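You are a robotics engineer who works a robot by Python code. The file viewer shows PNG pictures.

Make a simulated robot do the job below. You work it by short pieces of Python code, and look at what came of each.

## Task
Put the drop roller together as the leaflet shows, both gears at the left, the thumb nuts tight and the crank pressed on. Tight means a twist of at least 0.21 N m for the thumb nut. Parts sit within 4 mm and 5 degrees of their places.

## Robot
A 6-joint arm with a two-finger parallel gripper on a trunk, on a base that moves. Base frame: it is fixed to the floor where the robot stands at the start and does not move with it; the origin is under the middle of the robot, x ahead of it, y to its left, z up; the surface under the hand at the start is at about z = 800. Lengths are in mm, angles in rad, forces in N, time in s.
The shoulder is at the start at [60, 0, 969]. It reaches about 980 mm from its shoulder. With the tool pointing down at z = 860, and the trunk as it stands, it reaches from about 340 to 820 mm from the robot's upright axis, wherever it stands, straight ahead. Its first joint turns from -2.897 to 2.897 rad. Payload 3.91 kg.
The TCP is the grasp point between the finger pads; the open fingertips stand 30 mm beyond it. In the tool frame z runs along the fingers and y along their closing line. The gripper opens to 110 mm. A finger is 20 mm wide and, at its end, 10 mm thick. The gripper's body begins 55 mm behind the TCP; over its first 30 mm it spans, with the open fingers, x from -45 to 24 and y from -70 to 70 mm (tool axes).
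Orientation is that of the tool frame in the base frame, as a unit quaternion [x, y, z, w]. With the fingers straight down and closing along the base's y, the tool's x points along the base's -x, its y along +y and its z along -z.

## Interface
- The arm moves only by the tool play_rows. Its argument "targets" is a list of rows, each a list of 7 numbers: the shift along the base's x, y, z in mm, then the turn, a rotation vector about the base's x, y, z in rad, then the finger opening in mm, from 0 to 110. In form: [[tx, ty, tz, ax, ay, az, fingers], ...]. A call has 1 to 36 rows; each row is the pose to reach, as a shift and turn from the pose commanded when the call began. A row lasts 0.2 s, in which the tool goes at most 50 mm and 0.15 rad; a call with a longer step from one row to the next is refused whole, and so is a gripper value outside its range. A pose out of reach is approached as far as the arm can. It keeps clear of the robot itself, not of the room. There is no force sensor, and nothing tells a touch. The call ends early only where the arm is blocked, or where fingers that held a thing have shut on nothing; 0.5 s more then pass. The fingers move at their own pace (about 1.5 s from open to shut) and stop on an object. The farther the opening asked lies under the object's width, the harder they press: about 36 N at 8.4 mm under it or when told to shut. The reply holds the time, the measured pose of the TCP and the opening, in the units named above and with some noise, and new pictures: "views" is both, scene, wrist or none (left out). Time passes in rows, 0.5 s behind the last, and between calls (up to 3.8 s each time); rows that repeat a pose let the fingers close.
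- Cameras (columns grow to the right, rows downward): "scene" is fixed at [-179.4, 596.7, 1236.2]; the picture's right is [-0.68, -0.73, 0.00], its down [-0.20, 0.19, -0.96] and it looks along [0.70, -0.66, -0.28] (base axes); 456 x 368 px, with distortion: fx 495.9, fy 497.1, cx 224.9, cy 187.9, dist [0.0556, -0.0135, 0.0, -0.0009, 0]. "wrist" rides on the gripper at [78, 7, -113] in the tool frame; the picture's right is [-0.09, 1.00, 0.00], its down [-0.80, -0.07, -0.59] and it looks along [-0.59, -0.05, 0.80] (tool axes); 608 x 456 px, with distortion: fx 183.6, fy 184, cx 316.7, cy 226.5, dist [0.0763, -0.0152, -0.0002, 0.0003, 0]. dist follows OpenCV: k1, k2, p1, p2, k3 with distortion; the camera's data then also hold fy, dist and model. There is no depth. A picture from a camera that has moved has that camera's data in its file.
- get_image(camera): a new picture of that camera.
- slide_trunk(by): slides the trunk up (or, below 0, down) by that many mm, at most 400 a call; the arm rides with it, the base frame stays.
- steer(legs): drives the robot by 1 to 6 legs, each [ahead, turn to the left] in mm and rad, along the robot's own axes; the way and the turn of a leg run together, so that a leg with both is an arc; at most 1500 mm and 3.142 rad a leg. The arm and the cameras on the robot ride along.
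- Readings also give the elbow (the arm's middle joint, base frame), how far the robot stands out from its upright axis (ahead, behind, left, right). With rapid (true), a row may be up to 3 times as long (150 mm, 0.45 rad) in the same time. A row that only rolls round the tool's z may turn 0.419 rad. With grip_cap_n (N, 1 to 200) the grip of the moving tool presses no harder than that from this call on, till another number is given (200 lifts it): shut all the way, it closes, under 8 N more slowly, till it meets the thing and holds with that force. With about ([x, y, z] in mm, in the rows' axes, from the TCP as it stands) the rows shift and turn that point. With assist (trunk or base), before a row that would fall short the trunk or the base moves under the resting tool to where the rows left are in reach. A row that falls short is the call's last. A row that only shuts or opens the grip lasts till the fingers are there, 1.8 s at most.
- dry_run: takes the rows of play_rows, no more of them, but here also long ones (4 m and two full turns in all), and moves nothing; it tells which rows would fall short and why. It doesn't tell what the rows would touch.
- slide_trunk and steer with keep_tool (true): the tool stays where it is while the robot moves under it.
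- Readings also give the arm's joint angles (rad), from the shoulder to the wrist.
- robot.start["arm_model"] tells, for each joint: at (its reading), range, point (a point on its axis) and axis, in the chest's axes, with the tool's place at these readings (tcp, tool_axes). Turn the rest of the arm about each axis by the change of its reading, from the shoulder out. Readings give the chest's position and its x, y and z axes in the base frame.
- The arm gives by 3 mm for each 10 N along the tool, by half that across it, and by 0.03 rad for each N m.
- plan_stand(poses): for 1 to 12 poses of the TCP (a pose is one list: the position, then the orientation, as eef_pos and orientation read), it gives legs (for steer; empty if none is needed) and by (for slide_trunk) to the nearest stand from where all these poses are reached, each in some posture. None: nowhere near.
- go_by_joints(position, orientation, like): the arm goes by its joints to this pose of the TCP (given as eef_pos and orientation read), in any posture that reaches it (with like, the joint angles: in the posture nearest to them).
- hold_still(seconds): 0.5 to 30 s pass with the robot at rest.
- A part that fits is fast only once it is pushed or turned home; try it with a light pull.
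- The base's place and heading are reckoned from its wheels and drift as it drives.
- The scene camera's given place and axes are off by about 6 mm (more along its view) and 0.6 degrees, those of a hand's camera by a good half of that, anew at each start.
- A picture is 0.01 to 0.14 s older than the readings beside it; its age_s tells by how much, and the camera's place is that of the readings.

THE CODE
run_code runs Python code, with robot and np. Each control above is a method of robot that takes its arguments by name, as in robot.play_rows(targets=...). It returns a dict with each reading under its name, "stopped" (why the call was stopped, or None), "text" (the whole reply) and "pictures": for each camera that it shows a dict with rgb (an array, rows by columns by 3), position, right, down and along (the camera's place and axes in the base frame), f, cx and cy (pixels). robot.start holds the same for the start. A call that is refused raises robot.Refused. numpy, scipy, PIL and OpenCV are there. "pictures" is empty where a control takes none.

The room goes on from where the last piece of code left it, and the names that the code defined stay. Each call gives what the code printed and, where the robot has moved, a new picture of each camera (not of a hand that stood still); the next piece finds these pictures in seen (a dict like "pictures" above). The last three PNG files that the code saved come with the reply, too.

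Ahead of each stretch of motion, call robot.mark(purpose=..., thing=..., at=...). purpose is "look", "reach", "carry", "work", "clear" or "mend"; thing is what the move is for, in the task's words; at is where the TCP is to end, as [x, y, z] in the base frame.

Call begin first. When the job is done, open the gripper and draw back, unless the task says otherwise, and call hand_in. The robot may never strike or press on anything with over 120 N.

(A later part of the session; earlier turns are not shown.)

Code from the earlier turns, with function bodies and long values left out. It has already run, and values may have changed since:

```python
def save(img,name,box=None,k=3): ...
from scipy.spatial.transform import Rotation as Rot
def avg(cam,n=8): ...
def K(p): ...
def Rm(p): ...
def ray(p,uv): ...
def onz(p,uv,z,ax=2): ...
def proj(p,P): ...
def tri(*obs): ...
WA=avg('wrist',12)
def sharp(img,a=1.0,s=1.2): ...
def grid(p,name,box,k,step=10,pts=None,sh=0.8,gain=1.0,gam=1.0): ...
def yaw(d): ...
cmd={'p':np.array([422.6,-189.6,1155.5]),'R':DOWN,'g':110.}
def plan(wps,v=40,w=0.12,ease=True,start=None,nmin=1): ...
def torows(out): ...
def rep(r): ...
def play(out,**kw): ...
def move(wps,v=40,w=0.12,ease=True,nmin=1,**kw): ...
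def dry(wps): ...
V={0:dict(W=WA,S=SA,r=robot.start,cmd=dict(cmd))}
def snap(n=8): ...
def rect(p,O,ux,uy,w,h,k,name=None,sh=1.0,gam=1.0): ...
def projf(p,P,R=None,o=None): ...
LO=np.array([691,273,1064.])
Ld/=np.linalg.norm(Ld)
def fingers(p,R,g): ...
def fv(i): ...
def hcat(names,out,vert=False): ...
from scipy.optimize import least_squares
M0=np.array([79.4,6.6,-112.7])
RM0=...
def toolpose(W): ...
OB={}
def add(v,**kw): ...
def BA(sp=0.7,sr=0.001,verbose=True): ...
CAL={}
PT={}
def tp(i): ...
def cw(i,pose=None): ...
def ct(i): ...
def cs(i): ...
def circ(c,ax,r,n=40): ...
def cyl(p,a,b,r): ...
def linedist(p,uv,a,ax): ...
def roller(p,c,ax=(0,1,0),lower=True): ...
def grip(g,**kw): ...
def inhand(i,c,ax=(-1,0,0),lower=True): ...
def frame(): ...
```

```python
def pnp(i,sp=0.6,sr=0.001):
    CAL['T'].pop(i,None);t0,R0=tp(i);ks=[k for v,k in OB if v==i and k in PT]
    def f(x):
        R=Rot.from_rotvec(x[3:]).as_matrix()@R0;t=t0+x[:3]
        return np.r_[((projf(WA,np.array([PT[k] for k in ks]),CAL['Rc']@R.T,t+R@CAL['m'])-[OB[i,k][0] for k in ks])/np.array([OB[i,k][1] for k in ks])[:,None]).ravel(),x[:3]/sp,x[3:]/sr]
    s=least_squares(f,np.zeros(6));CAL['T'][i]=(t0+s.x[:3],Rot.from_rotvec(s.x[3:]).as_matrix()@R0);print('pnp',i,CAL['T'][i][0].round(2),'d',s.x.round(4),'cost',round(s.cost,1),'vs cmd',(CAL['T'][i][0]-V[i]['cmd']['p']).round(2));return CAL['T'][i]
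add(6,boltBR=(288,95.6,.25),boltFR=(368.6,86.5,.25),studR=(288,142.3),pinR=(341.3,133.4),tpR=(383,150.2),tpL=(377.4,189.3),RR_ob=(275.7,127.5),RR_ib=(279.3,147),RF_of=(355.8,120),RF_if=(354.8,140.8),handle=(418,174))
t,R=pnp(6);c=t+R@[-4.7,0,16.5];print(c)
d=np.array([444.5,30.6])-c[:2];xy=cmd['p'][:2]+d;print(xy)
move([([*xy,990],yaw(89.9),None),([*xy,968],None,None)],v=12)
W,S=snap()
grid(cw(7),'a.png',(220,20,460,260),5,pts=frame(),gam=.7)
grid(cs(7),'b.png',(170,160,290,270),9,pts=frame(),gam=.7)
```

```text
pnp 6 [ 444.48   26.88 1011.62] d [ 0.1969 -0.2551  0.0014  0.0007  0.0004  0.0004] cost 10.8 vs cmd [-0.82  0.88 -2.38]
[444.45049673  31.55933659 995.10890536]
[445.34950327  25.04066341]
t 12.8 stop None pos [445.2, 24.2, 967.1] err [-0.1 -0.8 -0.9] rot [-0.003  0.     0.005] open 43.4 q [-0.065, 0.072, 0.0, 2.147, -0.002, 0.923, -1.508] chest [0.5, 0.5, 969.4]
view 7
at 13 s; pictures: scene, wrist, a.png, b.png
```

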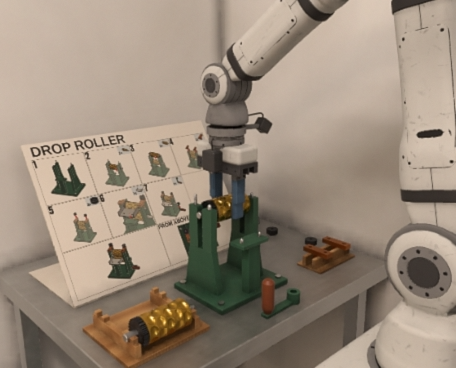

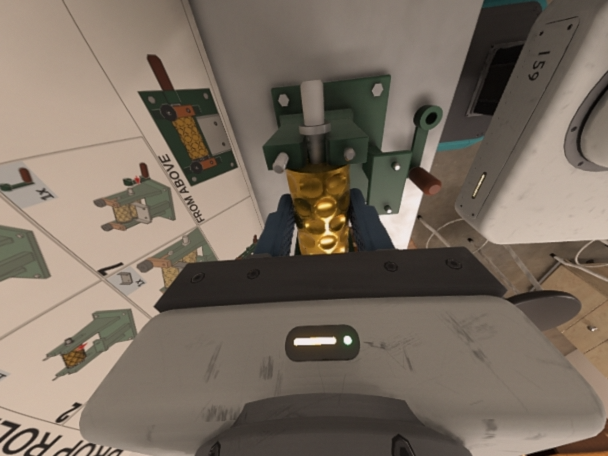

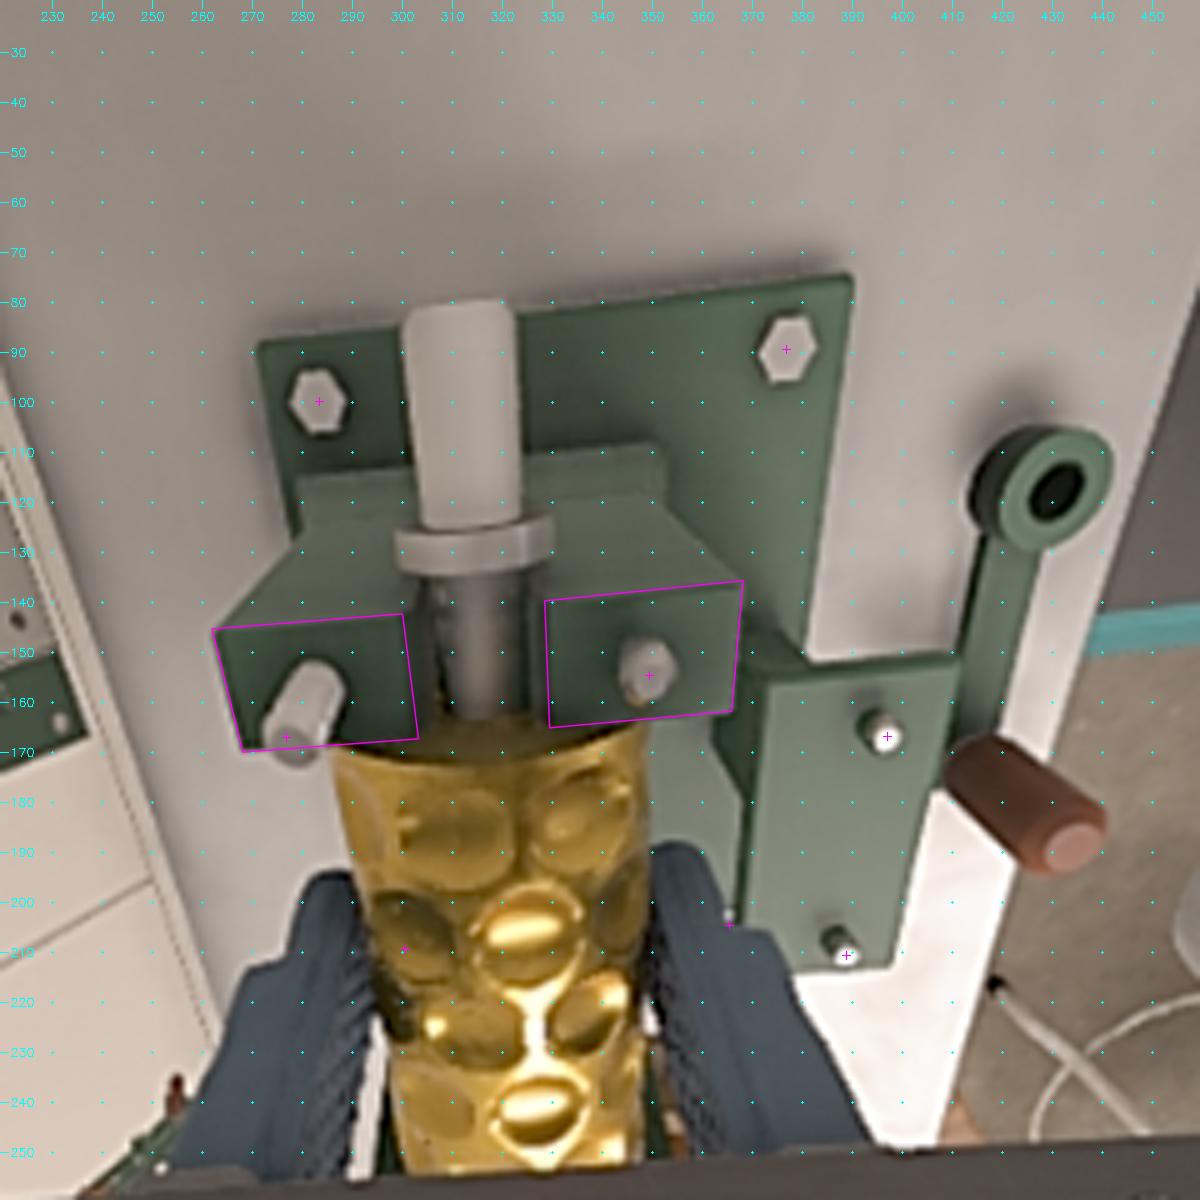

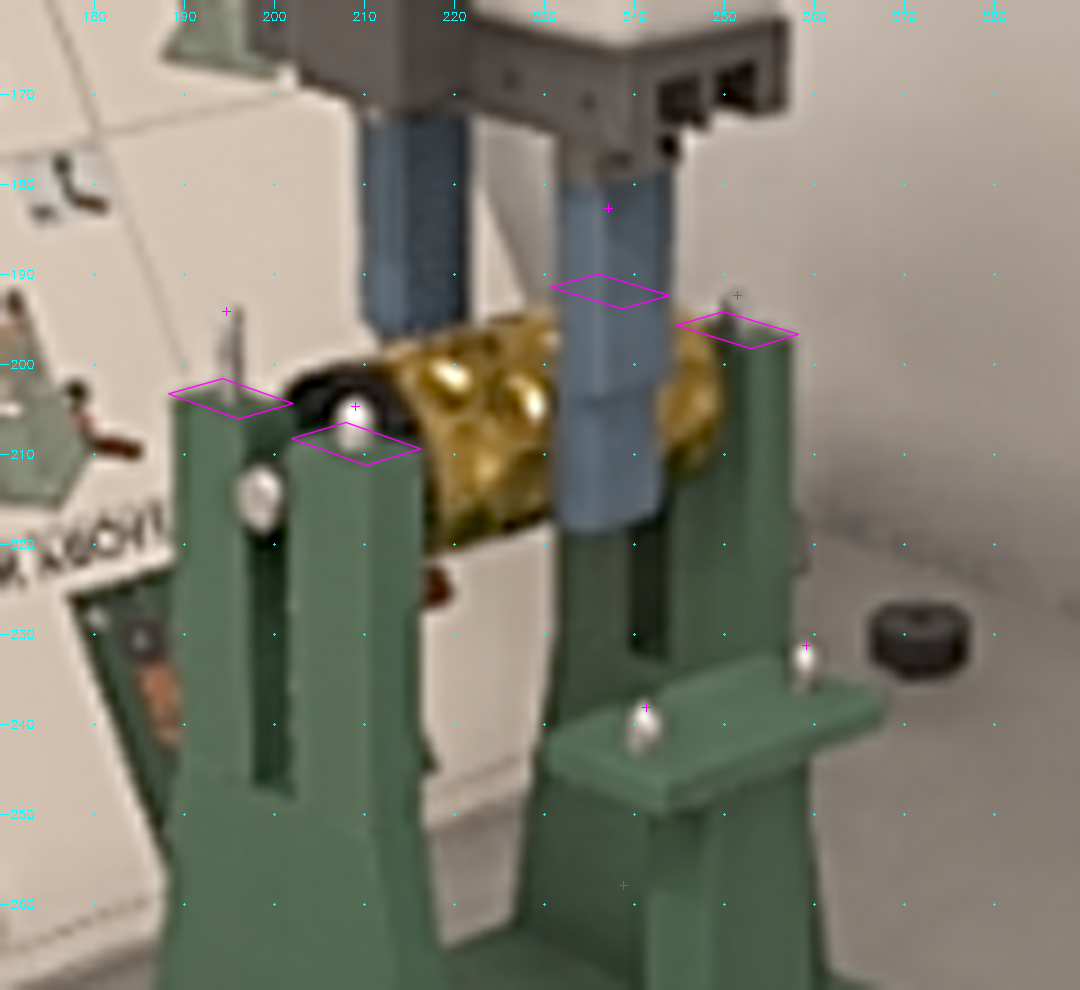

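```python
add(7,boltBR=(283.3,99.7,.25),boltFR=(377.1,89.1,.25),studR=(277.6,168.3),pinR=(349.5,154.6),tpR=(396.8,167.2),tpL=(388.6,210.3),RR_ob=(262.3,145.5),RF_of=(368.4,135.8),RF_if=(366.3,162),handle=(434,189))
pnp(7)
move([([445.3,25.4,925],None,None),([445.3,25.4,910.5],None,None)],v=[16,8])
W,S=snap()
grid(cw(8),'a.png',(200,20,480,260),5,pts=frame(),gam=.7)
grid(cs(8),'b.png',(170,160,290,280),9,pts=roller(cs(8),[444.5,30.6,894.6]),gam=.7)
```

```text
pnp 7 [444.29  24.57 967.19] d [ 0.164   0.0644 -0.3288  0.0007  0.0009  0.0005] cost 21.8 vs cmd [-1.06 -0.47 -0.81]
t 14.3 stop None pos [445.8, 24.6, 909.9] err [ 0.5 -0.8 -0.6] rot [-0.003  0.     0.003] open 43.4 q [-0.066, 0.162, 0.0, 2.217, -0.002, 0.763, -1.504] chest [0.2, 0.5, 969.5]
view 8
at 14 s; pictures: scene, wrist, a.png, b.png
```

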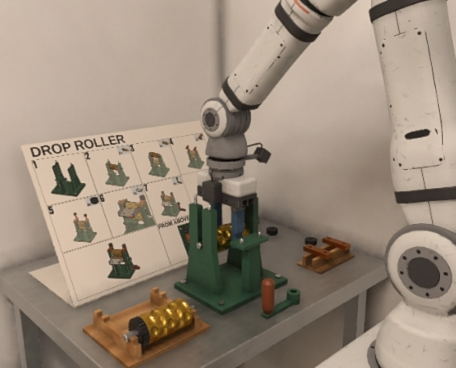

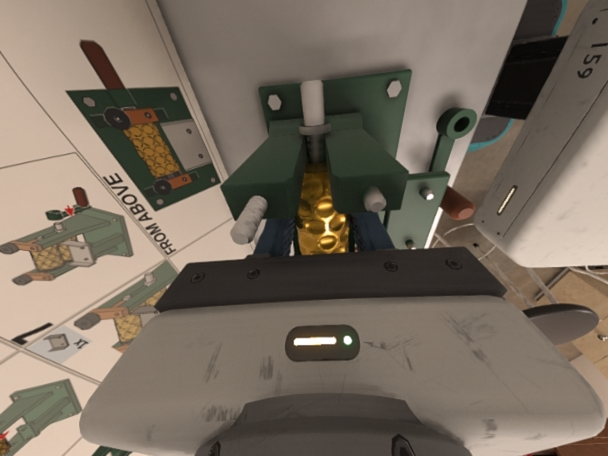

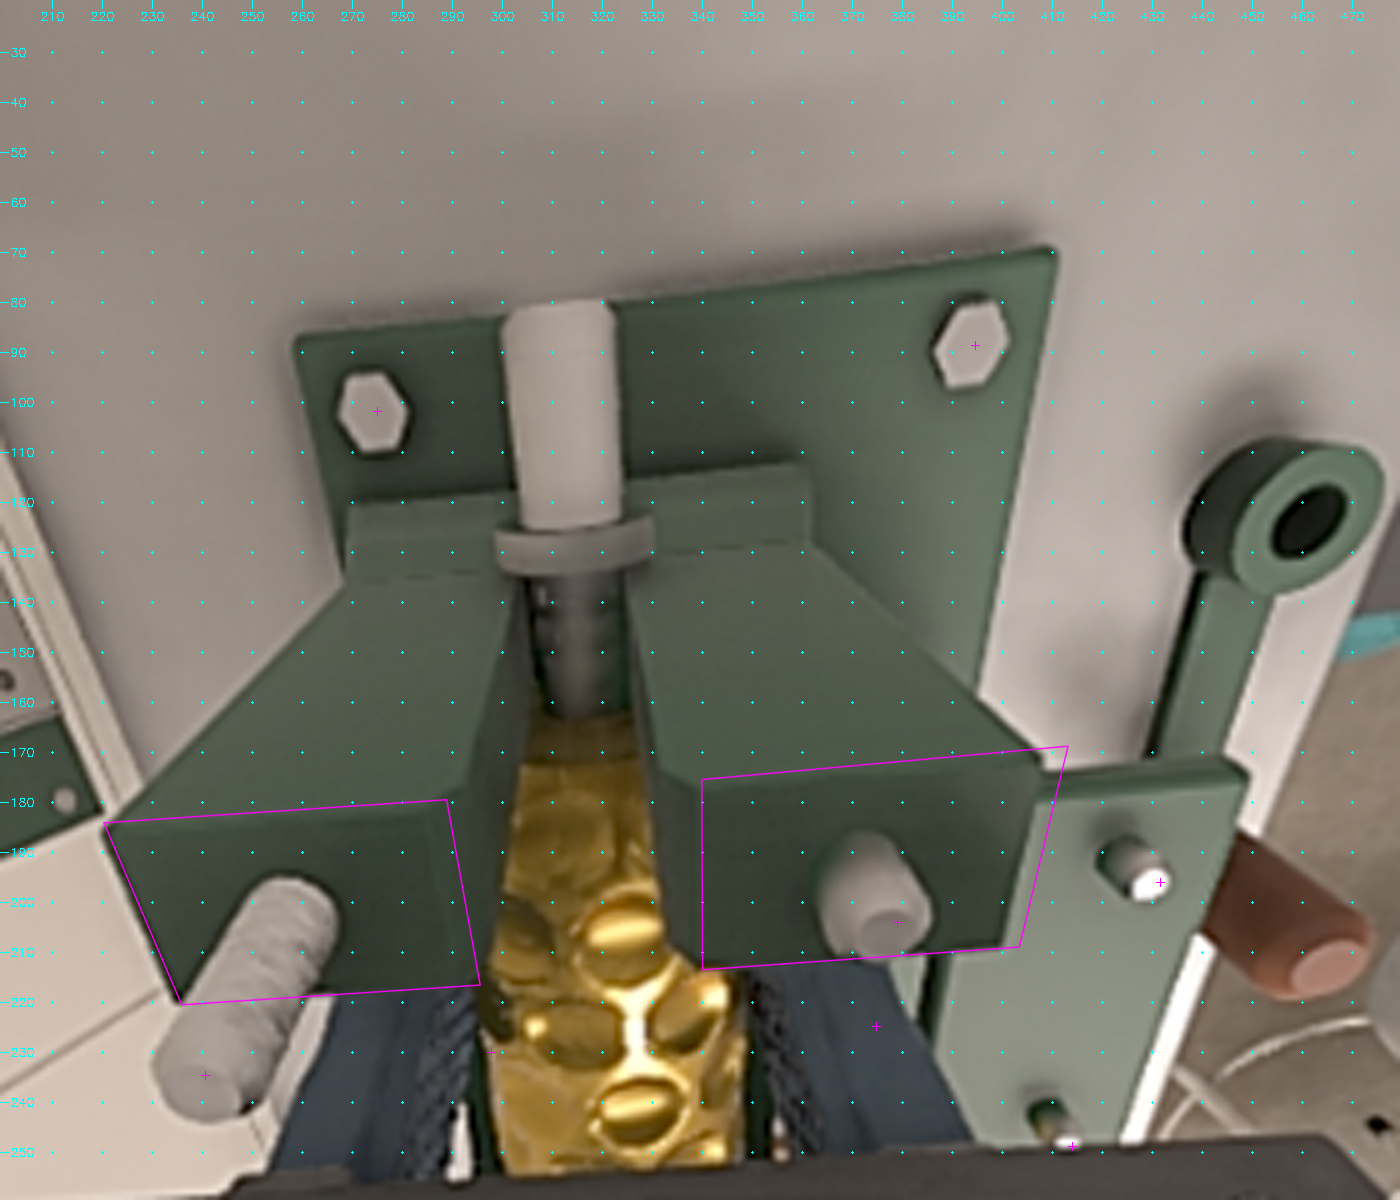

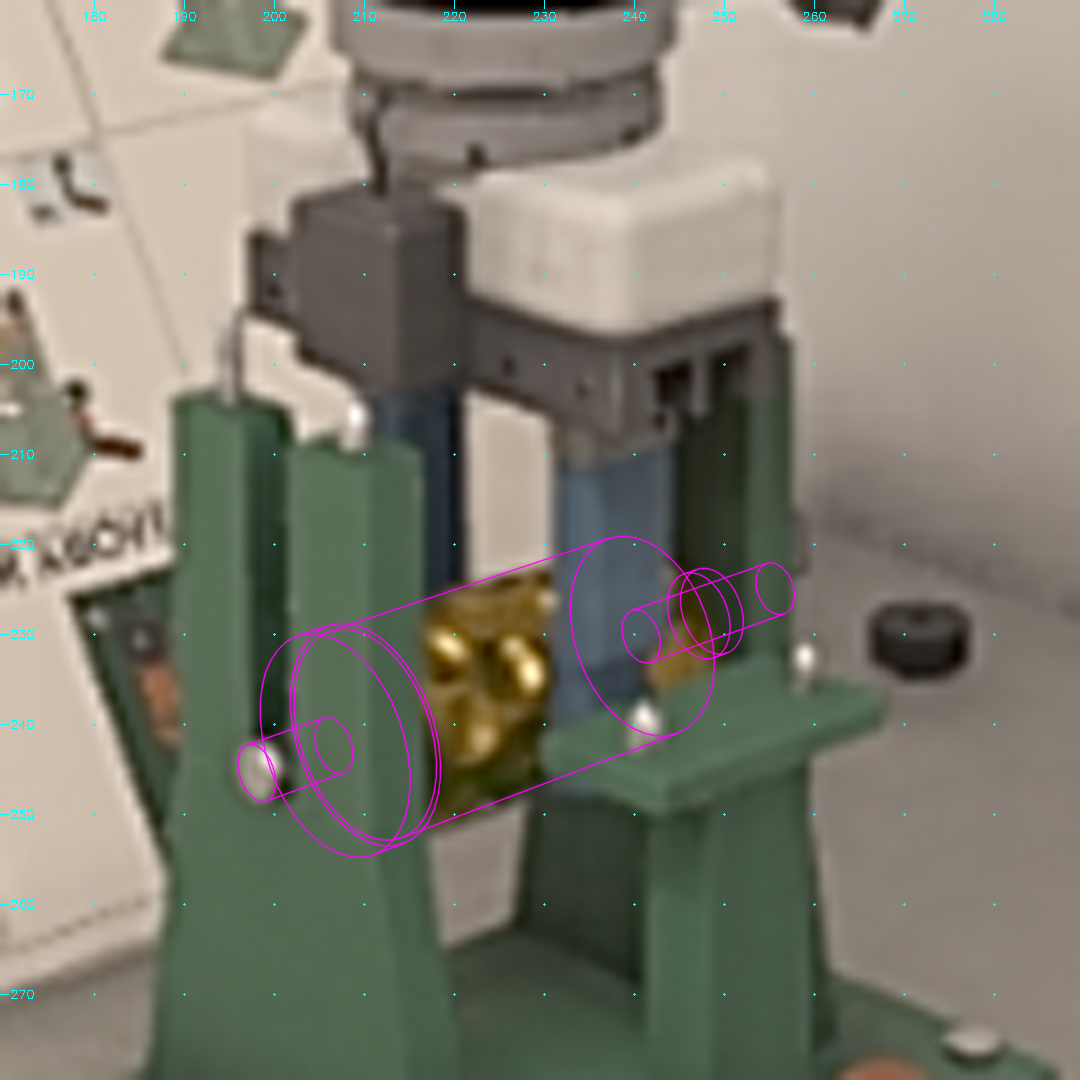

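```python
add(8,boltBR=(274.3,101.8,.25),boltFR=(393.9,88.1,.25),studR=(239,236,.6),pinR=(377.4,206.4,.6),tpR=(429.7,196.6),RR_ob=(220,185.7,.6),RF_of=(408.8,171.3,.6),RR_ib=(235.3,220.7,.6),handle=(465,212.7),hub=(461.4,123.9))
add(7,hub=(430.7,117.6));add(6,hub=(415.2,111.3));add(0,hub=(421,43.1));add('S',hub=(292.8,290.7))
robot.mark(purpose='clear',thing='lower roller',at=[445,25,1030])
grip(54)
move([([445.3,25.4,960],None,54),([445.3,25.4,1025],None,54)],v=[25,35])
W,S=snap()
robot.mark(purpose='reach',thing='upper roller',at=[371.5,226.5,851])
move([([430,90,1045],None,60),([385,195,1030],yaw(90),64),([372,226.3,920],None,64),([371.8,226.3,851.5],None,64)],v=[35,42,42,25])
W,S=snap()
grid(cw(9),'a.png',(220,40,460,260),5,pts=roller(cw(9),[444.5,30.6,894.6]),gam=.7)
grid(cw(10),'b.png',(220,60,420,270),5,pts=roller(cw(10),[371,230.7,833.5],lower=False),gam=.7)
```

```text
t 15.1 stop None pos [446.1, 24.5, 909.7] err [ 0.8 -0.9 -0.8] rot [-0.003  0.     0.003] open 53.8 q [-0.066, 0.164, 0.0, 2.215, -0.003, 0.761, -1.504] chest [-0.2, -0.3, 969.2]
t 17.0 stop None pos [444.5, 25.3, 1024.0] err [-0.8 -0.1 -1. ] rot [-0.003  0.     0.003] open 53.8 q [-0.065, 0.007, 0.0, 2.049, -0.002, 1.086, -1.506] chest [-0.2, -0.3, 969.2]
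view 9
t 19.9 stop None pos [370.4, 225.8, 850.7] err [-1.4 -0.5 -0.8] rot [-0.003  0.     0.001] open 63.6 q [-0.63, 0.283, 0.0, 2.272, -0.002, 0.586, -0.941] chest [-0.3, -0.3, 969.2]
view 10
at 20 s; pictures: scene, wrist, a.png, b.png
```

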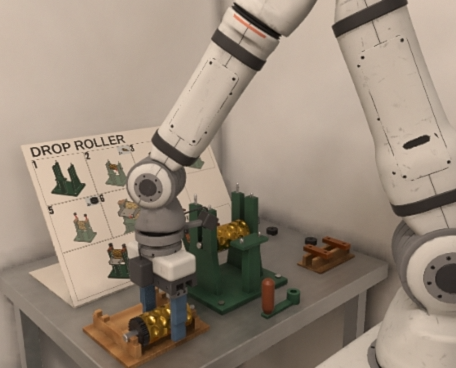

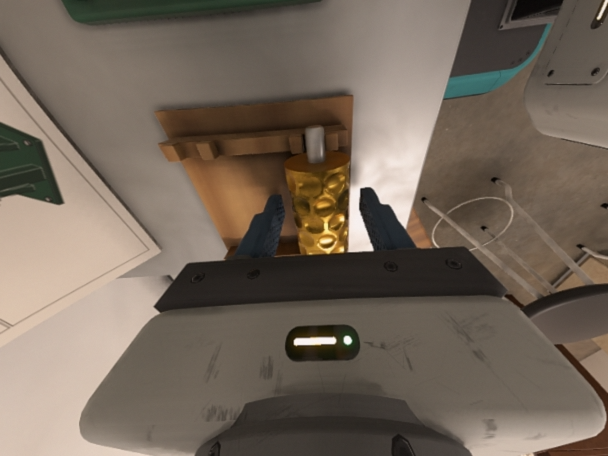

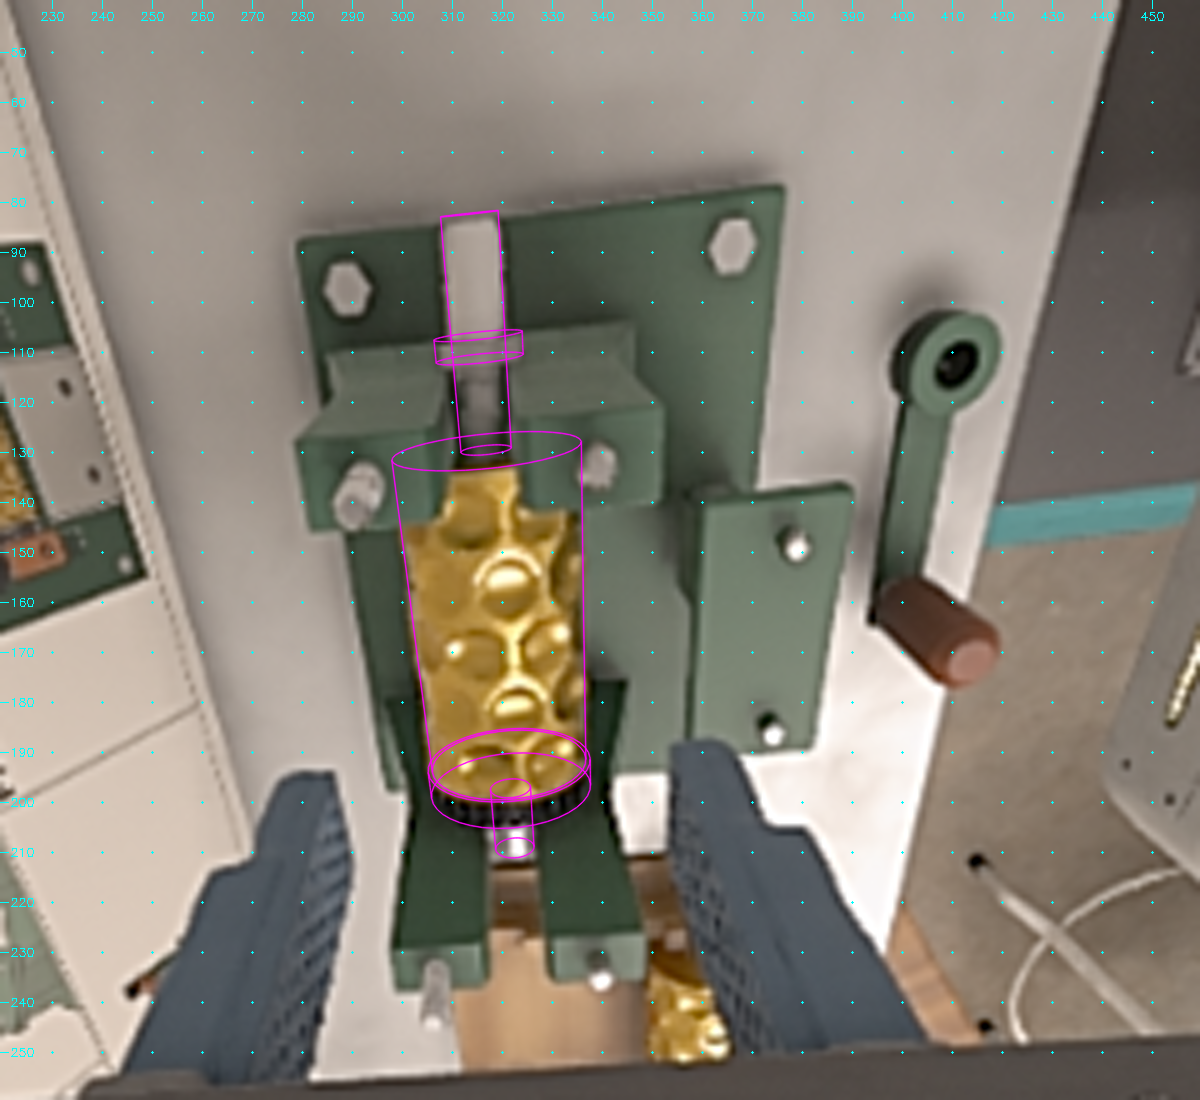

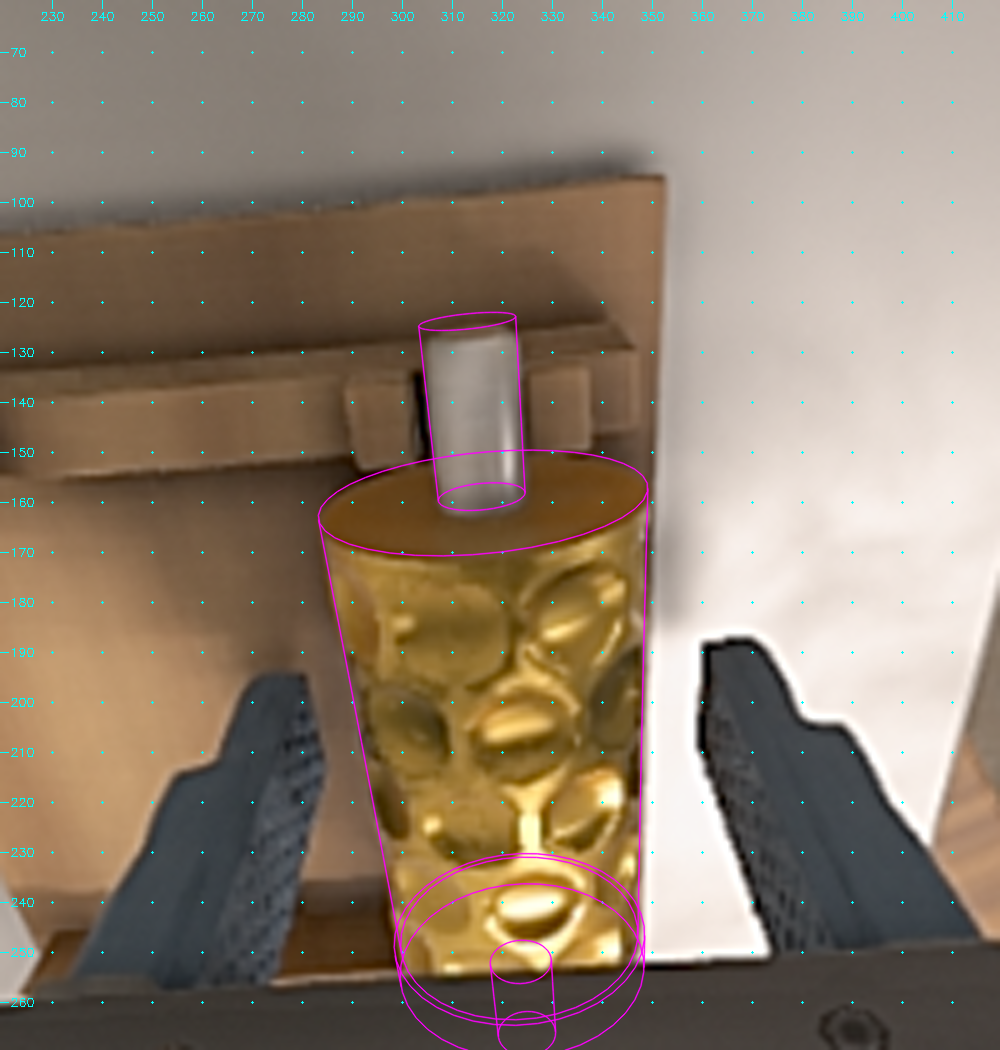

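```python
add(9,boltBR=(289.1,97.3,.25),boltFR=(366,88.6,.25),studR=(290.5,140.5),pinR=(339.2,133),tpR=(378.8,149.2),tpL=(374.3,186.3),pinL=(339.8,235.6),studL=(306.3,243.8),hub=(410.7,112.2),handle=(413,172),LR_ib=(298,229.5),LR_if=(316.8,228),LF_ib=(329.3,226.8),LF_if=(348.3,225.3))
add(10,rackFR=(352.4,94.8))
grip(25)
robot.mark(purpose='carry',thing='upper roller',at=[444.5,26,956])
move([([371.8,226.3,900],None,None),([385,200,1020],None,None),([425,120,1045],None,None),([445.3,40,1043],None,None),([445.3,25.8,1008],yaw(89.9),None)],v=[25,40,35,35,20])
W,S=snap()
grid(ct(11),'a.png',(220,50,420,270),5,pts=inhand(11,[-4.4,0,16.5],lower=False),gam=.7)
grid(cw(11),'b.png',(220,40,460,260),5,pts=frame(),gam=.7)
```

```text
t 20.6 stop None pos [370.9, 226.9, 851.1] err [-0.9  0.6 -0.4] rot [-0.001 -0.001  0.001] open 43.6 q [-0.63, 0.281, 0.0, 2.271, -0.002, 0.588, -0.942] chest [-0.3, -0.3, 969.2]
t 23.8 stop None pos [446.0, 24.8, 1005.3] err [ 0.7 -1.  -2.7] rot [-0.004 -0.001  0.003] open 43.6 q [-0.065, 0.028, 0.0, 2.08, -0.003, 1.033, -1.506] chest [0.2, -0.3, 969.1]
view 11
at 24 s; pictures: scene, wrist, a.png, b.png
```

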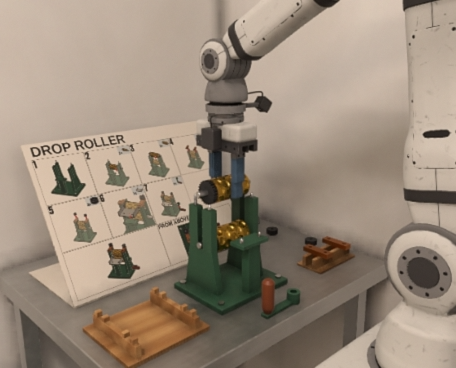

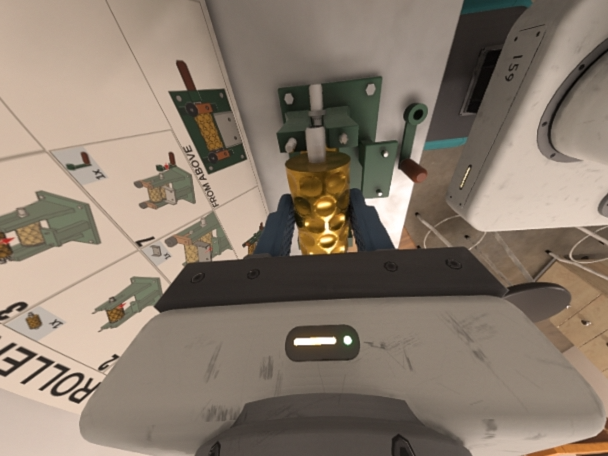

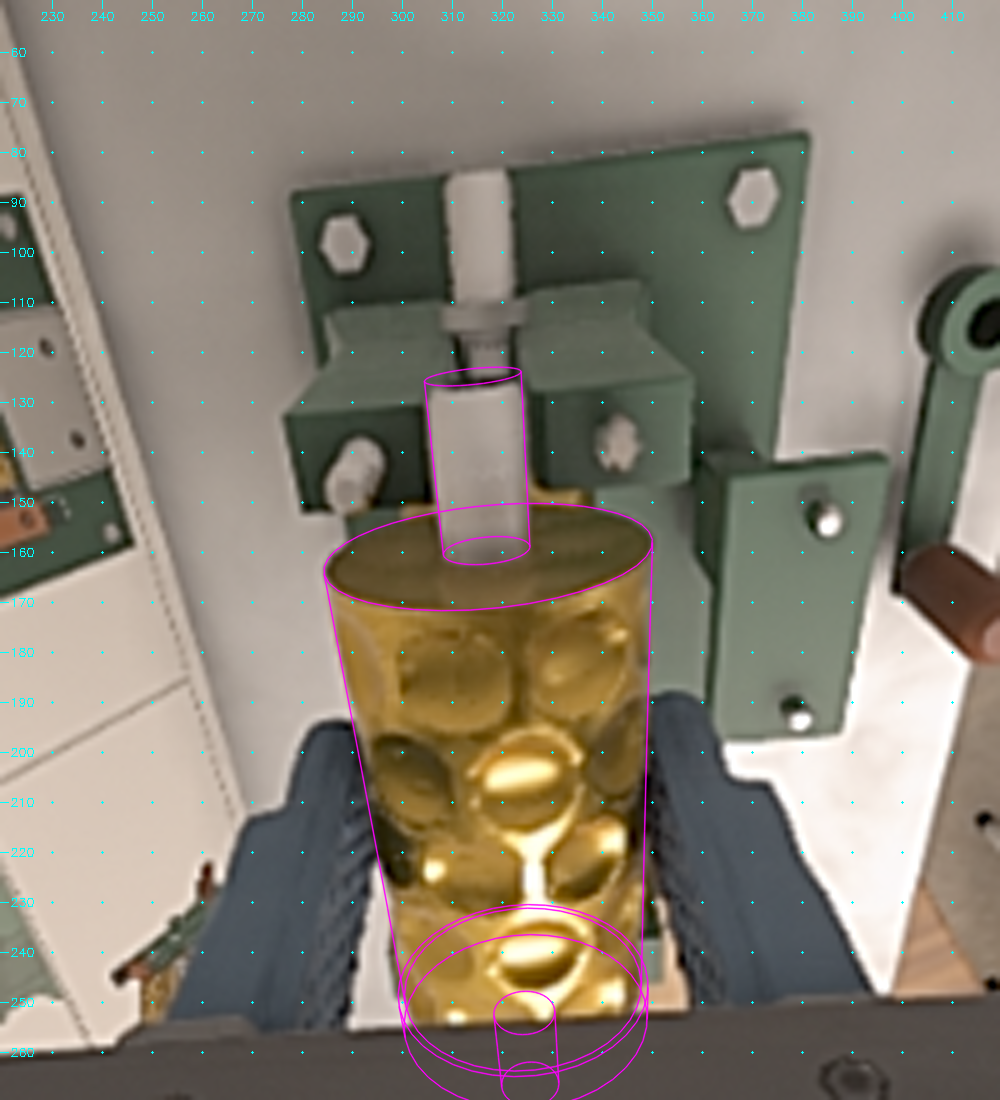

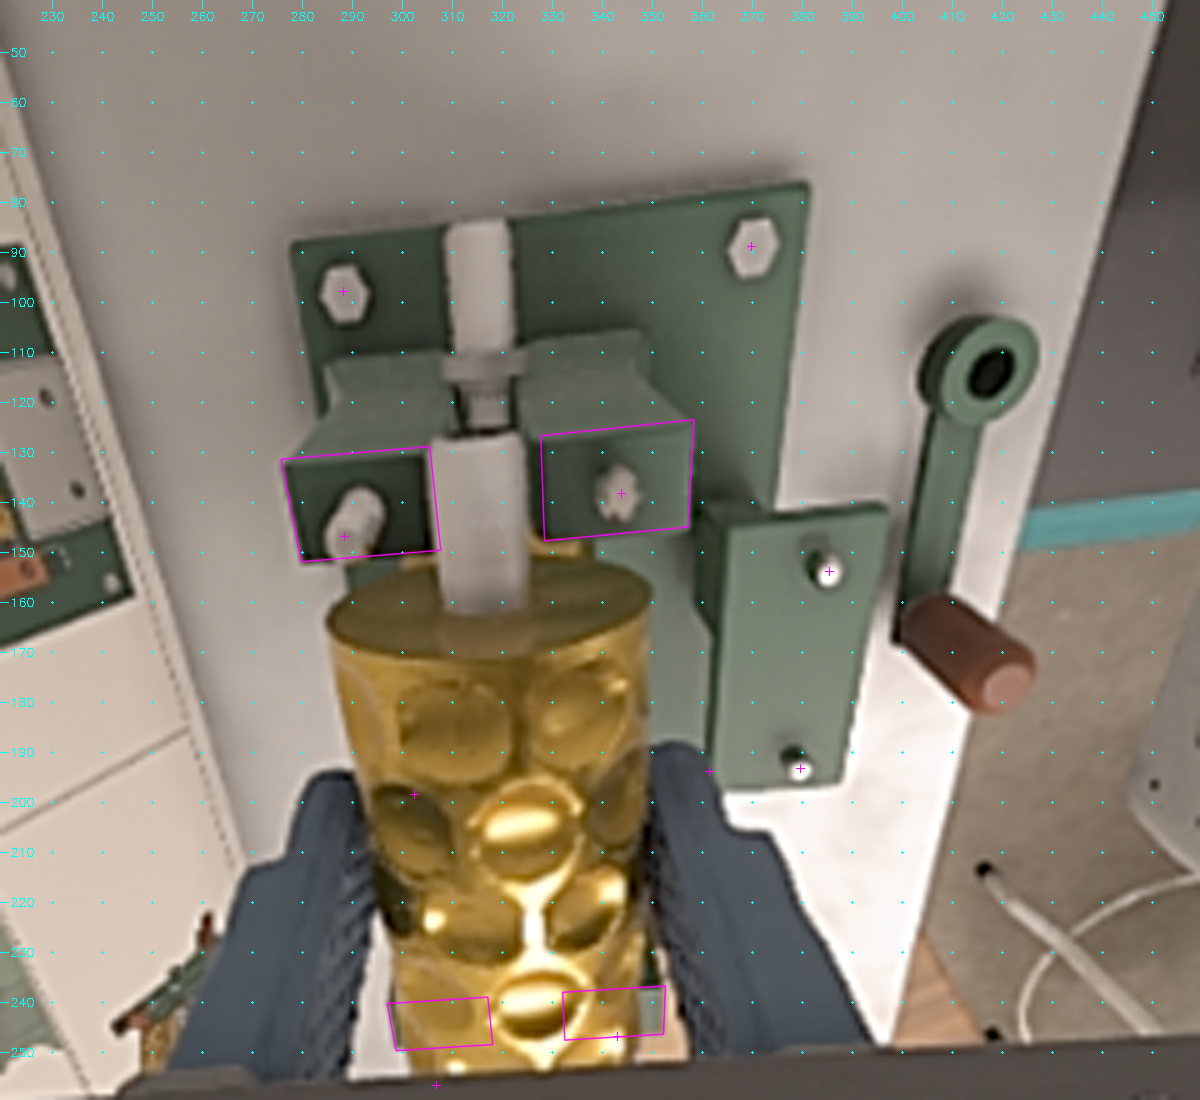

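```python
add(11,boltBR=(288.4,98.2,.25),boltFR=(370.2,89,.25),studR=(288.8,147.6),pinR=(343.4,138),tpR=(385.2,154.2),tpL=(379.4,193.4),hub=(417.7,113.6),handle=(420.6,176.7))
t,R=pnp(11);c=t+R@[-4.3,0,16.5];print(c)
xy=cmd['p'][:2]+np.array([444.5,30.6])-c[:2];print(xy)
move([([*xy,992],None,None),([*xy,965],None,None),([*xy,954.5],None,None)],v=[10,13,7])
W,S=snap()
grid(cw(12),'a.png',(200,20,480,260),5,pts=frame(),gam=.7)
grid(cs(12),'b.png',(170,160,290,280),9,pts=roller(cs(8),[444.5,30.6,938.6],lower=False),gam=.7)
```

```text
pnp 11 [ 445.55   24.75 1005.63] d [ 0.0416 -0.3021  0.1451  0.     -0.0006  0.    ] cost 4.7 vs cmd [ 0.25 -1.05 -2.37]
[445.505687    29.00045281 989.11333003]
[444.294313    27.39954719]
t 25.3 stop None pos [444.0, 27.5, 955.5] err [-0.3  0.1  1. ] rot [-0.003 -0.003  0.003] open 43.6 q [-0.073, 0.089, 0.0, 2.161, -0.003, 0.888, -1.497] chest [0.0, -0.5, 969.3]
view 12
at 25 s; pictures: scene, wrist, a.png, b.png
```

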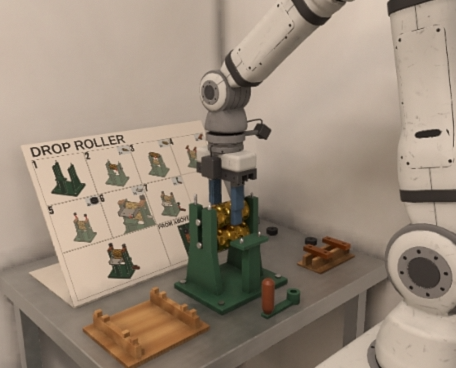

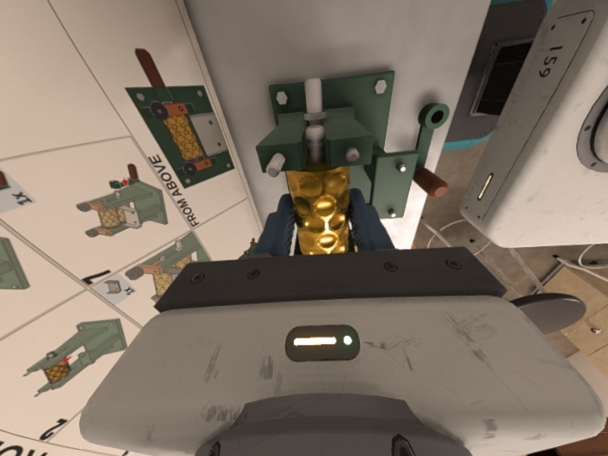

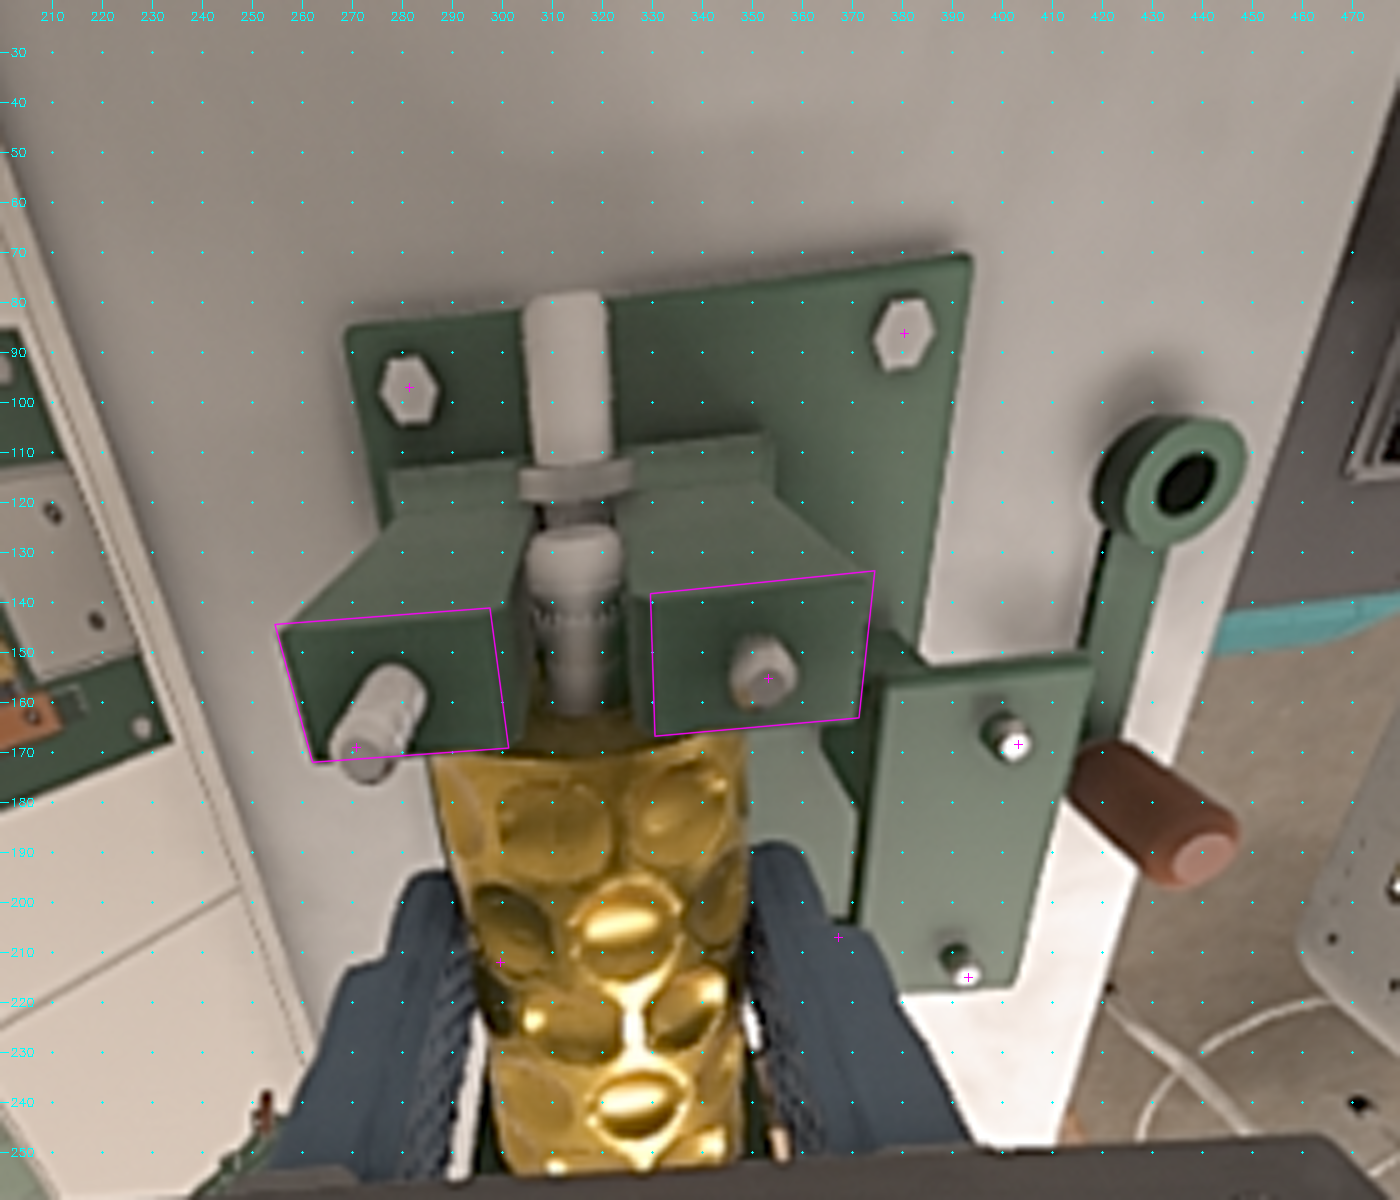

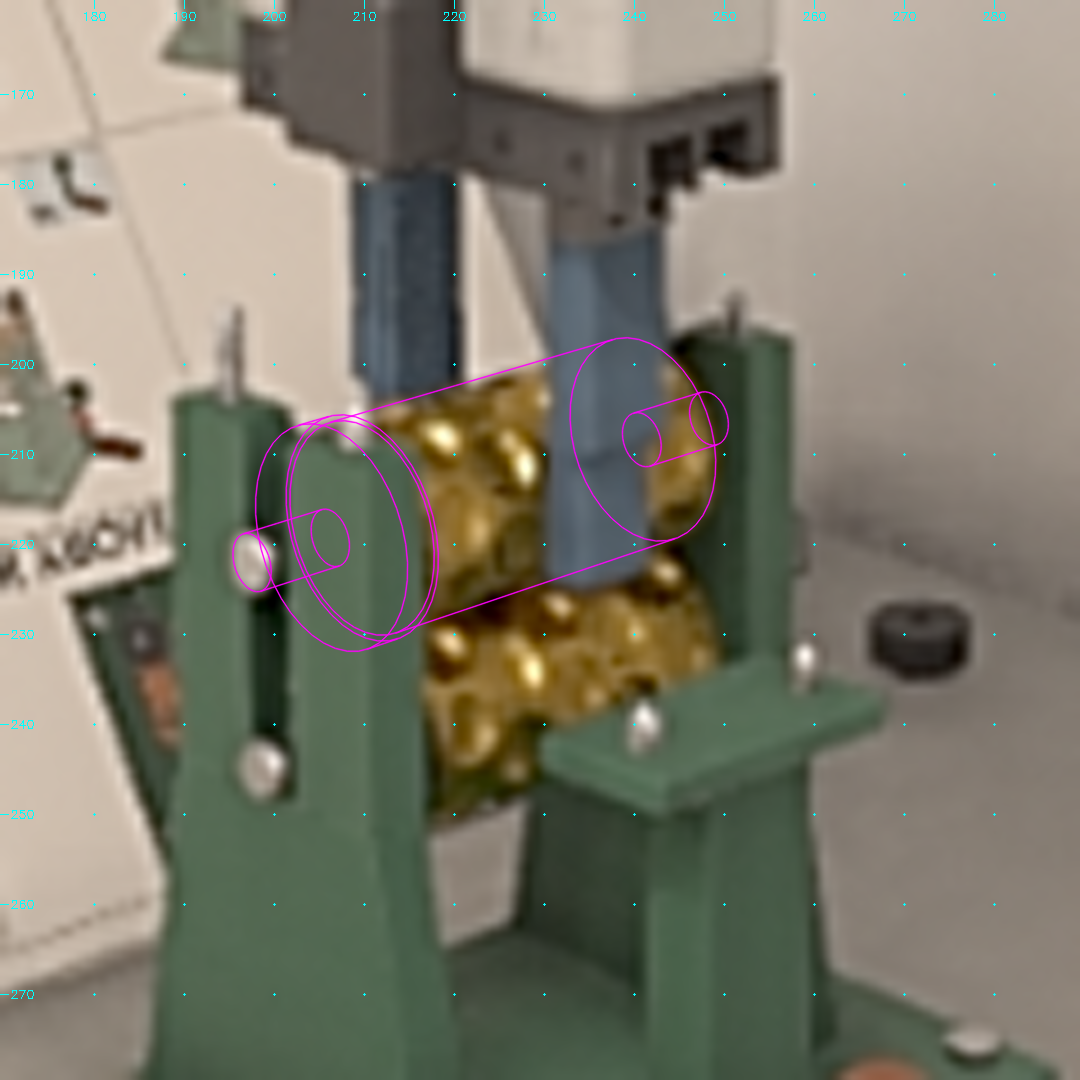

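```python
add(12,boltBR=(281.4,97.4,.25),boltFR=(380.3,86.1,.25),studR=(272.1,171.3),pinR=(352.6,155.7),tpR=(402.7,168.8),tpL=(392.8,214.6),hub=(437.1,116.1),handle=(440.2,191))
add(0,c1f=(332.5,88.3),c1b=(333.2,113.6),c2f=(297.6,92.3),c2b=(300.9,117.1),trR=(309.9,220.6),trL=(324.8,219.8));add('S',c1f=(325,251.7),c1b=(309.7,246.2),c2f=(343.4,242.7),c2b=(328.4,237.8))
add(2,trR=(207,179.8),trL=(229.5,187.5),c1b=(260.8,8.7))
for k in list(OB):
    if k[1][:3] in('RF_','RR_','LF_','LR_'): OB[k]=(OB[k][0],0.8)
def camtool(W):
    Rt=Rm(W).T@RM0;return W['position']-Rt@M0,Rt
D=np.array([camtool(V[i]['W'])[1].T@(camtool(V[i]['W'])[0]-V[i]['r']['eef_pos']) for i in V if i!=1]);print(D.mean(0),D.std(0))
def toolpose(W):
    p,R=camtool(W);i=[i for i in V if V[i]['W'] is W][0];return (p+np.array(V[i]['r']['eef_pos']))/2,R
def tp(i): return CAL['T'][i] if i in CAL['T'] else toolpose(V[i]['W'])
BA(sp=0.5)
grid(cw(0),'a.png',(230,0,360,130),9,gam=.6)
grid(cw(2),'b.png',(0,100,280,420),4,step=20,gam=1,gain=1.4)
```

```text
[-0.79435913  0.71297921 -0.08269772] [0.94523555 0.96519563 0.95998997]
cost 65.76639246168811 487 213
x [ -2.6882  -3.1701   2.5731   0.0008  -0.0007   0.0042 -10.5255  13.4793   5.3014   0.0067   0.0077  -0.0049   1.3182  -0.413   -0.2113] 
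sd [0.3164 0.2825 1.0222 0.0012 0.0014 0.0015 2.265  1.5703 2.5391 0.0026 0.0024 0.0015 0.2099 0.1759 0.9485]
0 d [-0.47  0.03 -0.48] [-0.     -0.0002  0.0002] vs reading [-0.59  0.22 -1.01] vs cmd [-0.39  0.22 -0.91]
2 d [0.26 0.53 0.13] [-0.0003  0.0006 -0.0003] vs reading [0.76 0.35 0.57] vs cmd [-1.24 -1.75  0.67]
3 d [0.4  0.36 0.48] [ 0.0004 -0.0002  0.0001] vs reading [-0.17  0.09  0.03] vs cmd [-1.17  0.59 -0.17]
4 d [ 0.02 -0.4  -0.19] [-0.0001 -0.0001  0.0001] vs reading [ 0.11 -0.17  0.33] vs cmd [-1.59  1.23 -0.57]
5 d [-0.01  0.12  0.  ] [0. 0. 0.] vs reading [-0.25  0.4  -0.2 ] vs cmd [-1.45  0.2  -2.1 ]
6 d [ 0.08 -0.    0.09] [0.0001 0.0001 0.0001] vs reading [-1.14  0.83  0.6 ] vs cmd [-0.94  1.13 -2.3 ]
7 d [ 0.09  0.22 -0.3 ] [0.     0.0003 0.0002] vs reading [-0.98  0.53  0.12] vs cmd [-1.13 -0.31 -0.78]
8 d [-0.54  0.14 -0.23] [0.0009 0.     0.0001] vs reading [-1.51  1.46  0.38] vs cmd [-1.01  0.66 -0.22]
9 d [-0.21 -0.51  0.48] [-0.0007  0.0007  0.0006] vs reading [-0.42 -0.05  0.73] vs cmd [-1.22 -0.15 -0.27]
10 d [ 0.3  -0.46 -0.06] [-0.0001 -0.0001  0.0001] vs reading [ 0.27  0.65 -0.91] vs cmd [-1.13  0.15 -1.71]
11 d [-0.02  0.03 -0.08] [-0.0007 -0.0009 -0.0001] vs reading [-0.51  0.28  0.1 ] vs cmd [ 0.19 -0.72 -2.6 ]
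12 d [ 0.08 -0.17  0.15] [ 0.0006 -0.     -0.0008] vs reading [ 0.19 -0.02 -0.25] vs cmd [-0.1   0.08  0.75]
0 rms 0.47 []
2 rms 0.46 []
3 rms 0.51 []
4 rms 0.36 []
5 rms 0.06 []
6 rms 0.43 []
7 rms 0.55 []
8 rms 0.78 []
9 rms 0.57 []
10 rms 0.31 []
11 rms 0.59 []
12 rms 0.65 []
S rms 0.44 []
FS [[-0.1, -0.2], [-1.1, -0.3], [0.9, -0.1], [0.1, -0.7], [0.7, 0.9], [-0.3, 0.1], [0.3, 0.4], [-1.0, -0.2]] FW [[0.3, -0.5], [0.2, 0.0], [-0.1, 0.6], [-1.6, -1.1], [-0.6, -0.2], [-0.3, 0.5], [0.7, 0.2], [0.3, 0.8]]
boltFR [374.9 -42.4 815.5] [0.3 0.3 1.2]
boltBR [480.8 -42.2 815.2] [0.5 0.4 2.2]
tpR [376.9   8.6 917.1] [0.3 0.3 1.1]
tpL [376.7  52.8 916.2] [0.3 0.4 1.1]
pinR [425.7 -21.5 972.6] [0.3 0.3 1.1]
pinL [425.7  82.9 972.5] [0.3 0.5 1.2]
studR [463.7 -21.2 983.3] [0.3 0.3 1.1]
studL [463.6  83.3 982.9] [0.3 0.5 1.2]
shFR [363.6  -0.1 907.8] [0.4 0.4 1.4]
shFL [363.7  61.9 908. ] [0.4 0.6 1.4]
RF_of [414.6 -27.6 964. ] [0.4 0.5 1.4]
RF_if [414.7 -14.5 965.7] [0.4 0.4 1.6]
RF_ib [436.5 -14.2 965.3] [0.5 0.5 2. ]
RF_ob [436.2 -28.3 966. ] [0.5 0.4 1.9]
RR_of [452.2 -27.9 964.8] [0.5 0.5 2.1]
RR_if [452.5 -14.2 964.3] [0.5 0.5 2.1]
RR_ib [474.3 -13.9 964.1] [0.4 0.4 1.3]
RR_ob [474.1 -27.9 964.7] [0.6 0.5 1.6]
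LF_if [415.   77.7 961.7] [0.5 1.4 2.4]
LF_of [415.   89.2 964.4] [0.5 1.6 2.6]
LF_ob [436.4  89.7 964.8] [0.5 1.8 2.8]
LF_ib [436.4  77.4 963. ] [0.5 1.5 2.6]
LR_if [452.4  77.6 962.4] [0.5 1.7 2.8]
LR_of [453.   91.  962.3] [1.2 4.4 5.6]
LR_ob [473.8  88.7 965.8] [0.8 2.2 3.3]
LR_ib [473.5  76.  965.7] [0.7 1.8 3. ]
rackFR [344.5 156.6 806.9] [0.4 0.4 1.2]
nut1 [ 444.6 -231.4  815.8] [0.6 0.8 1.7]
nut2 [ 547.4 -216.2  815.9] [0.9 0.9 1.9]
boltFL [375.  103.8 815.4] [0.4 0.4 1.2]
handle [308.2  58.9 866. ] [0.4 0.4 1.2]
boltBL [481.1 103.8 815.8] [0.5 0.5 1.4]
rackBR [478.2 156.3 814.1] [ 3.3  0.8 17.6]
rackBL [479.5 306.3 805.7] [0.8 0.7 1.3]
rackFL [344.1 306.  807. ] [0.7 0.7 1.3]
hub [310.3  -9.6 819.8] [0.4 0.4 1.2]
c1f [ 352.7 -158.4  835.1] [0.6 0.7 1.4]
c1b [ 391.7 -157.9  834.5] [0.5 0.6 1.4]
c2f [ 353.1 -222.6  835.9] [0.7 0.8 1.4]
c2b [ 391.1 -222.1  835.7] [0.7 0.8 1.5]
trR [ 659.1 -233.5  807.5] [2.5 1.5 3.9]
trL [ 658.6 -188.5  810.4] [2.7 1.2 4.2]
at 25 s; pictures: a.png, b.png
```

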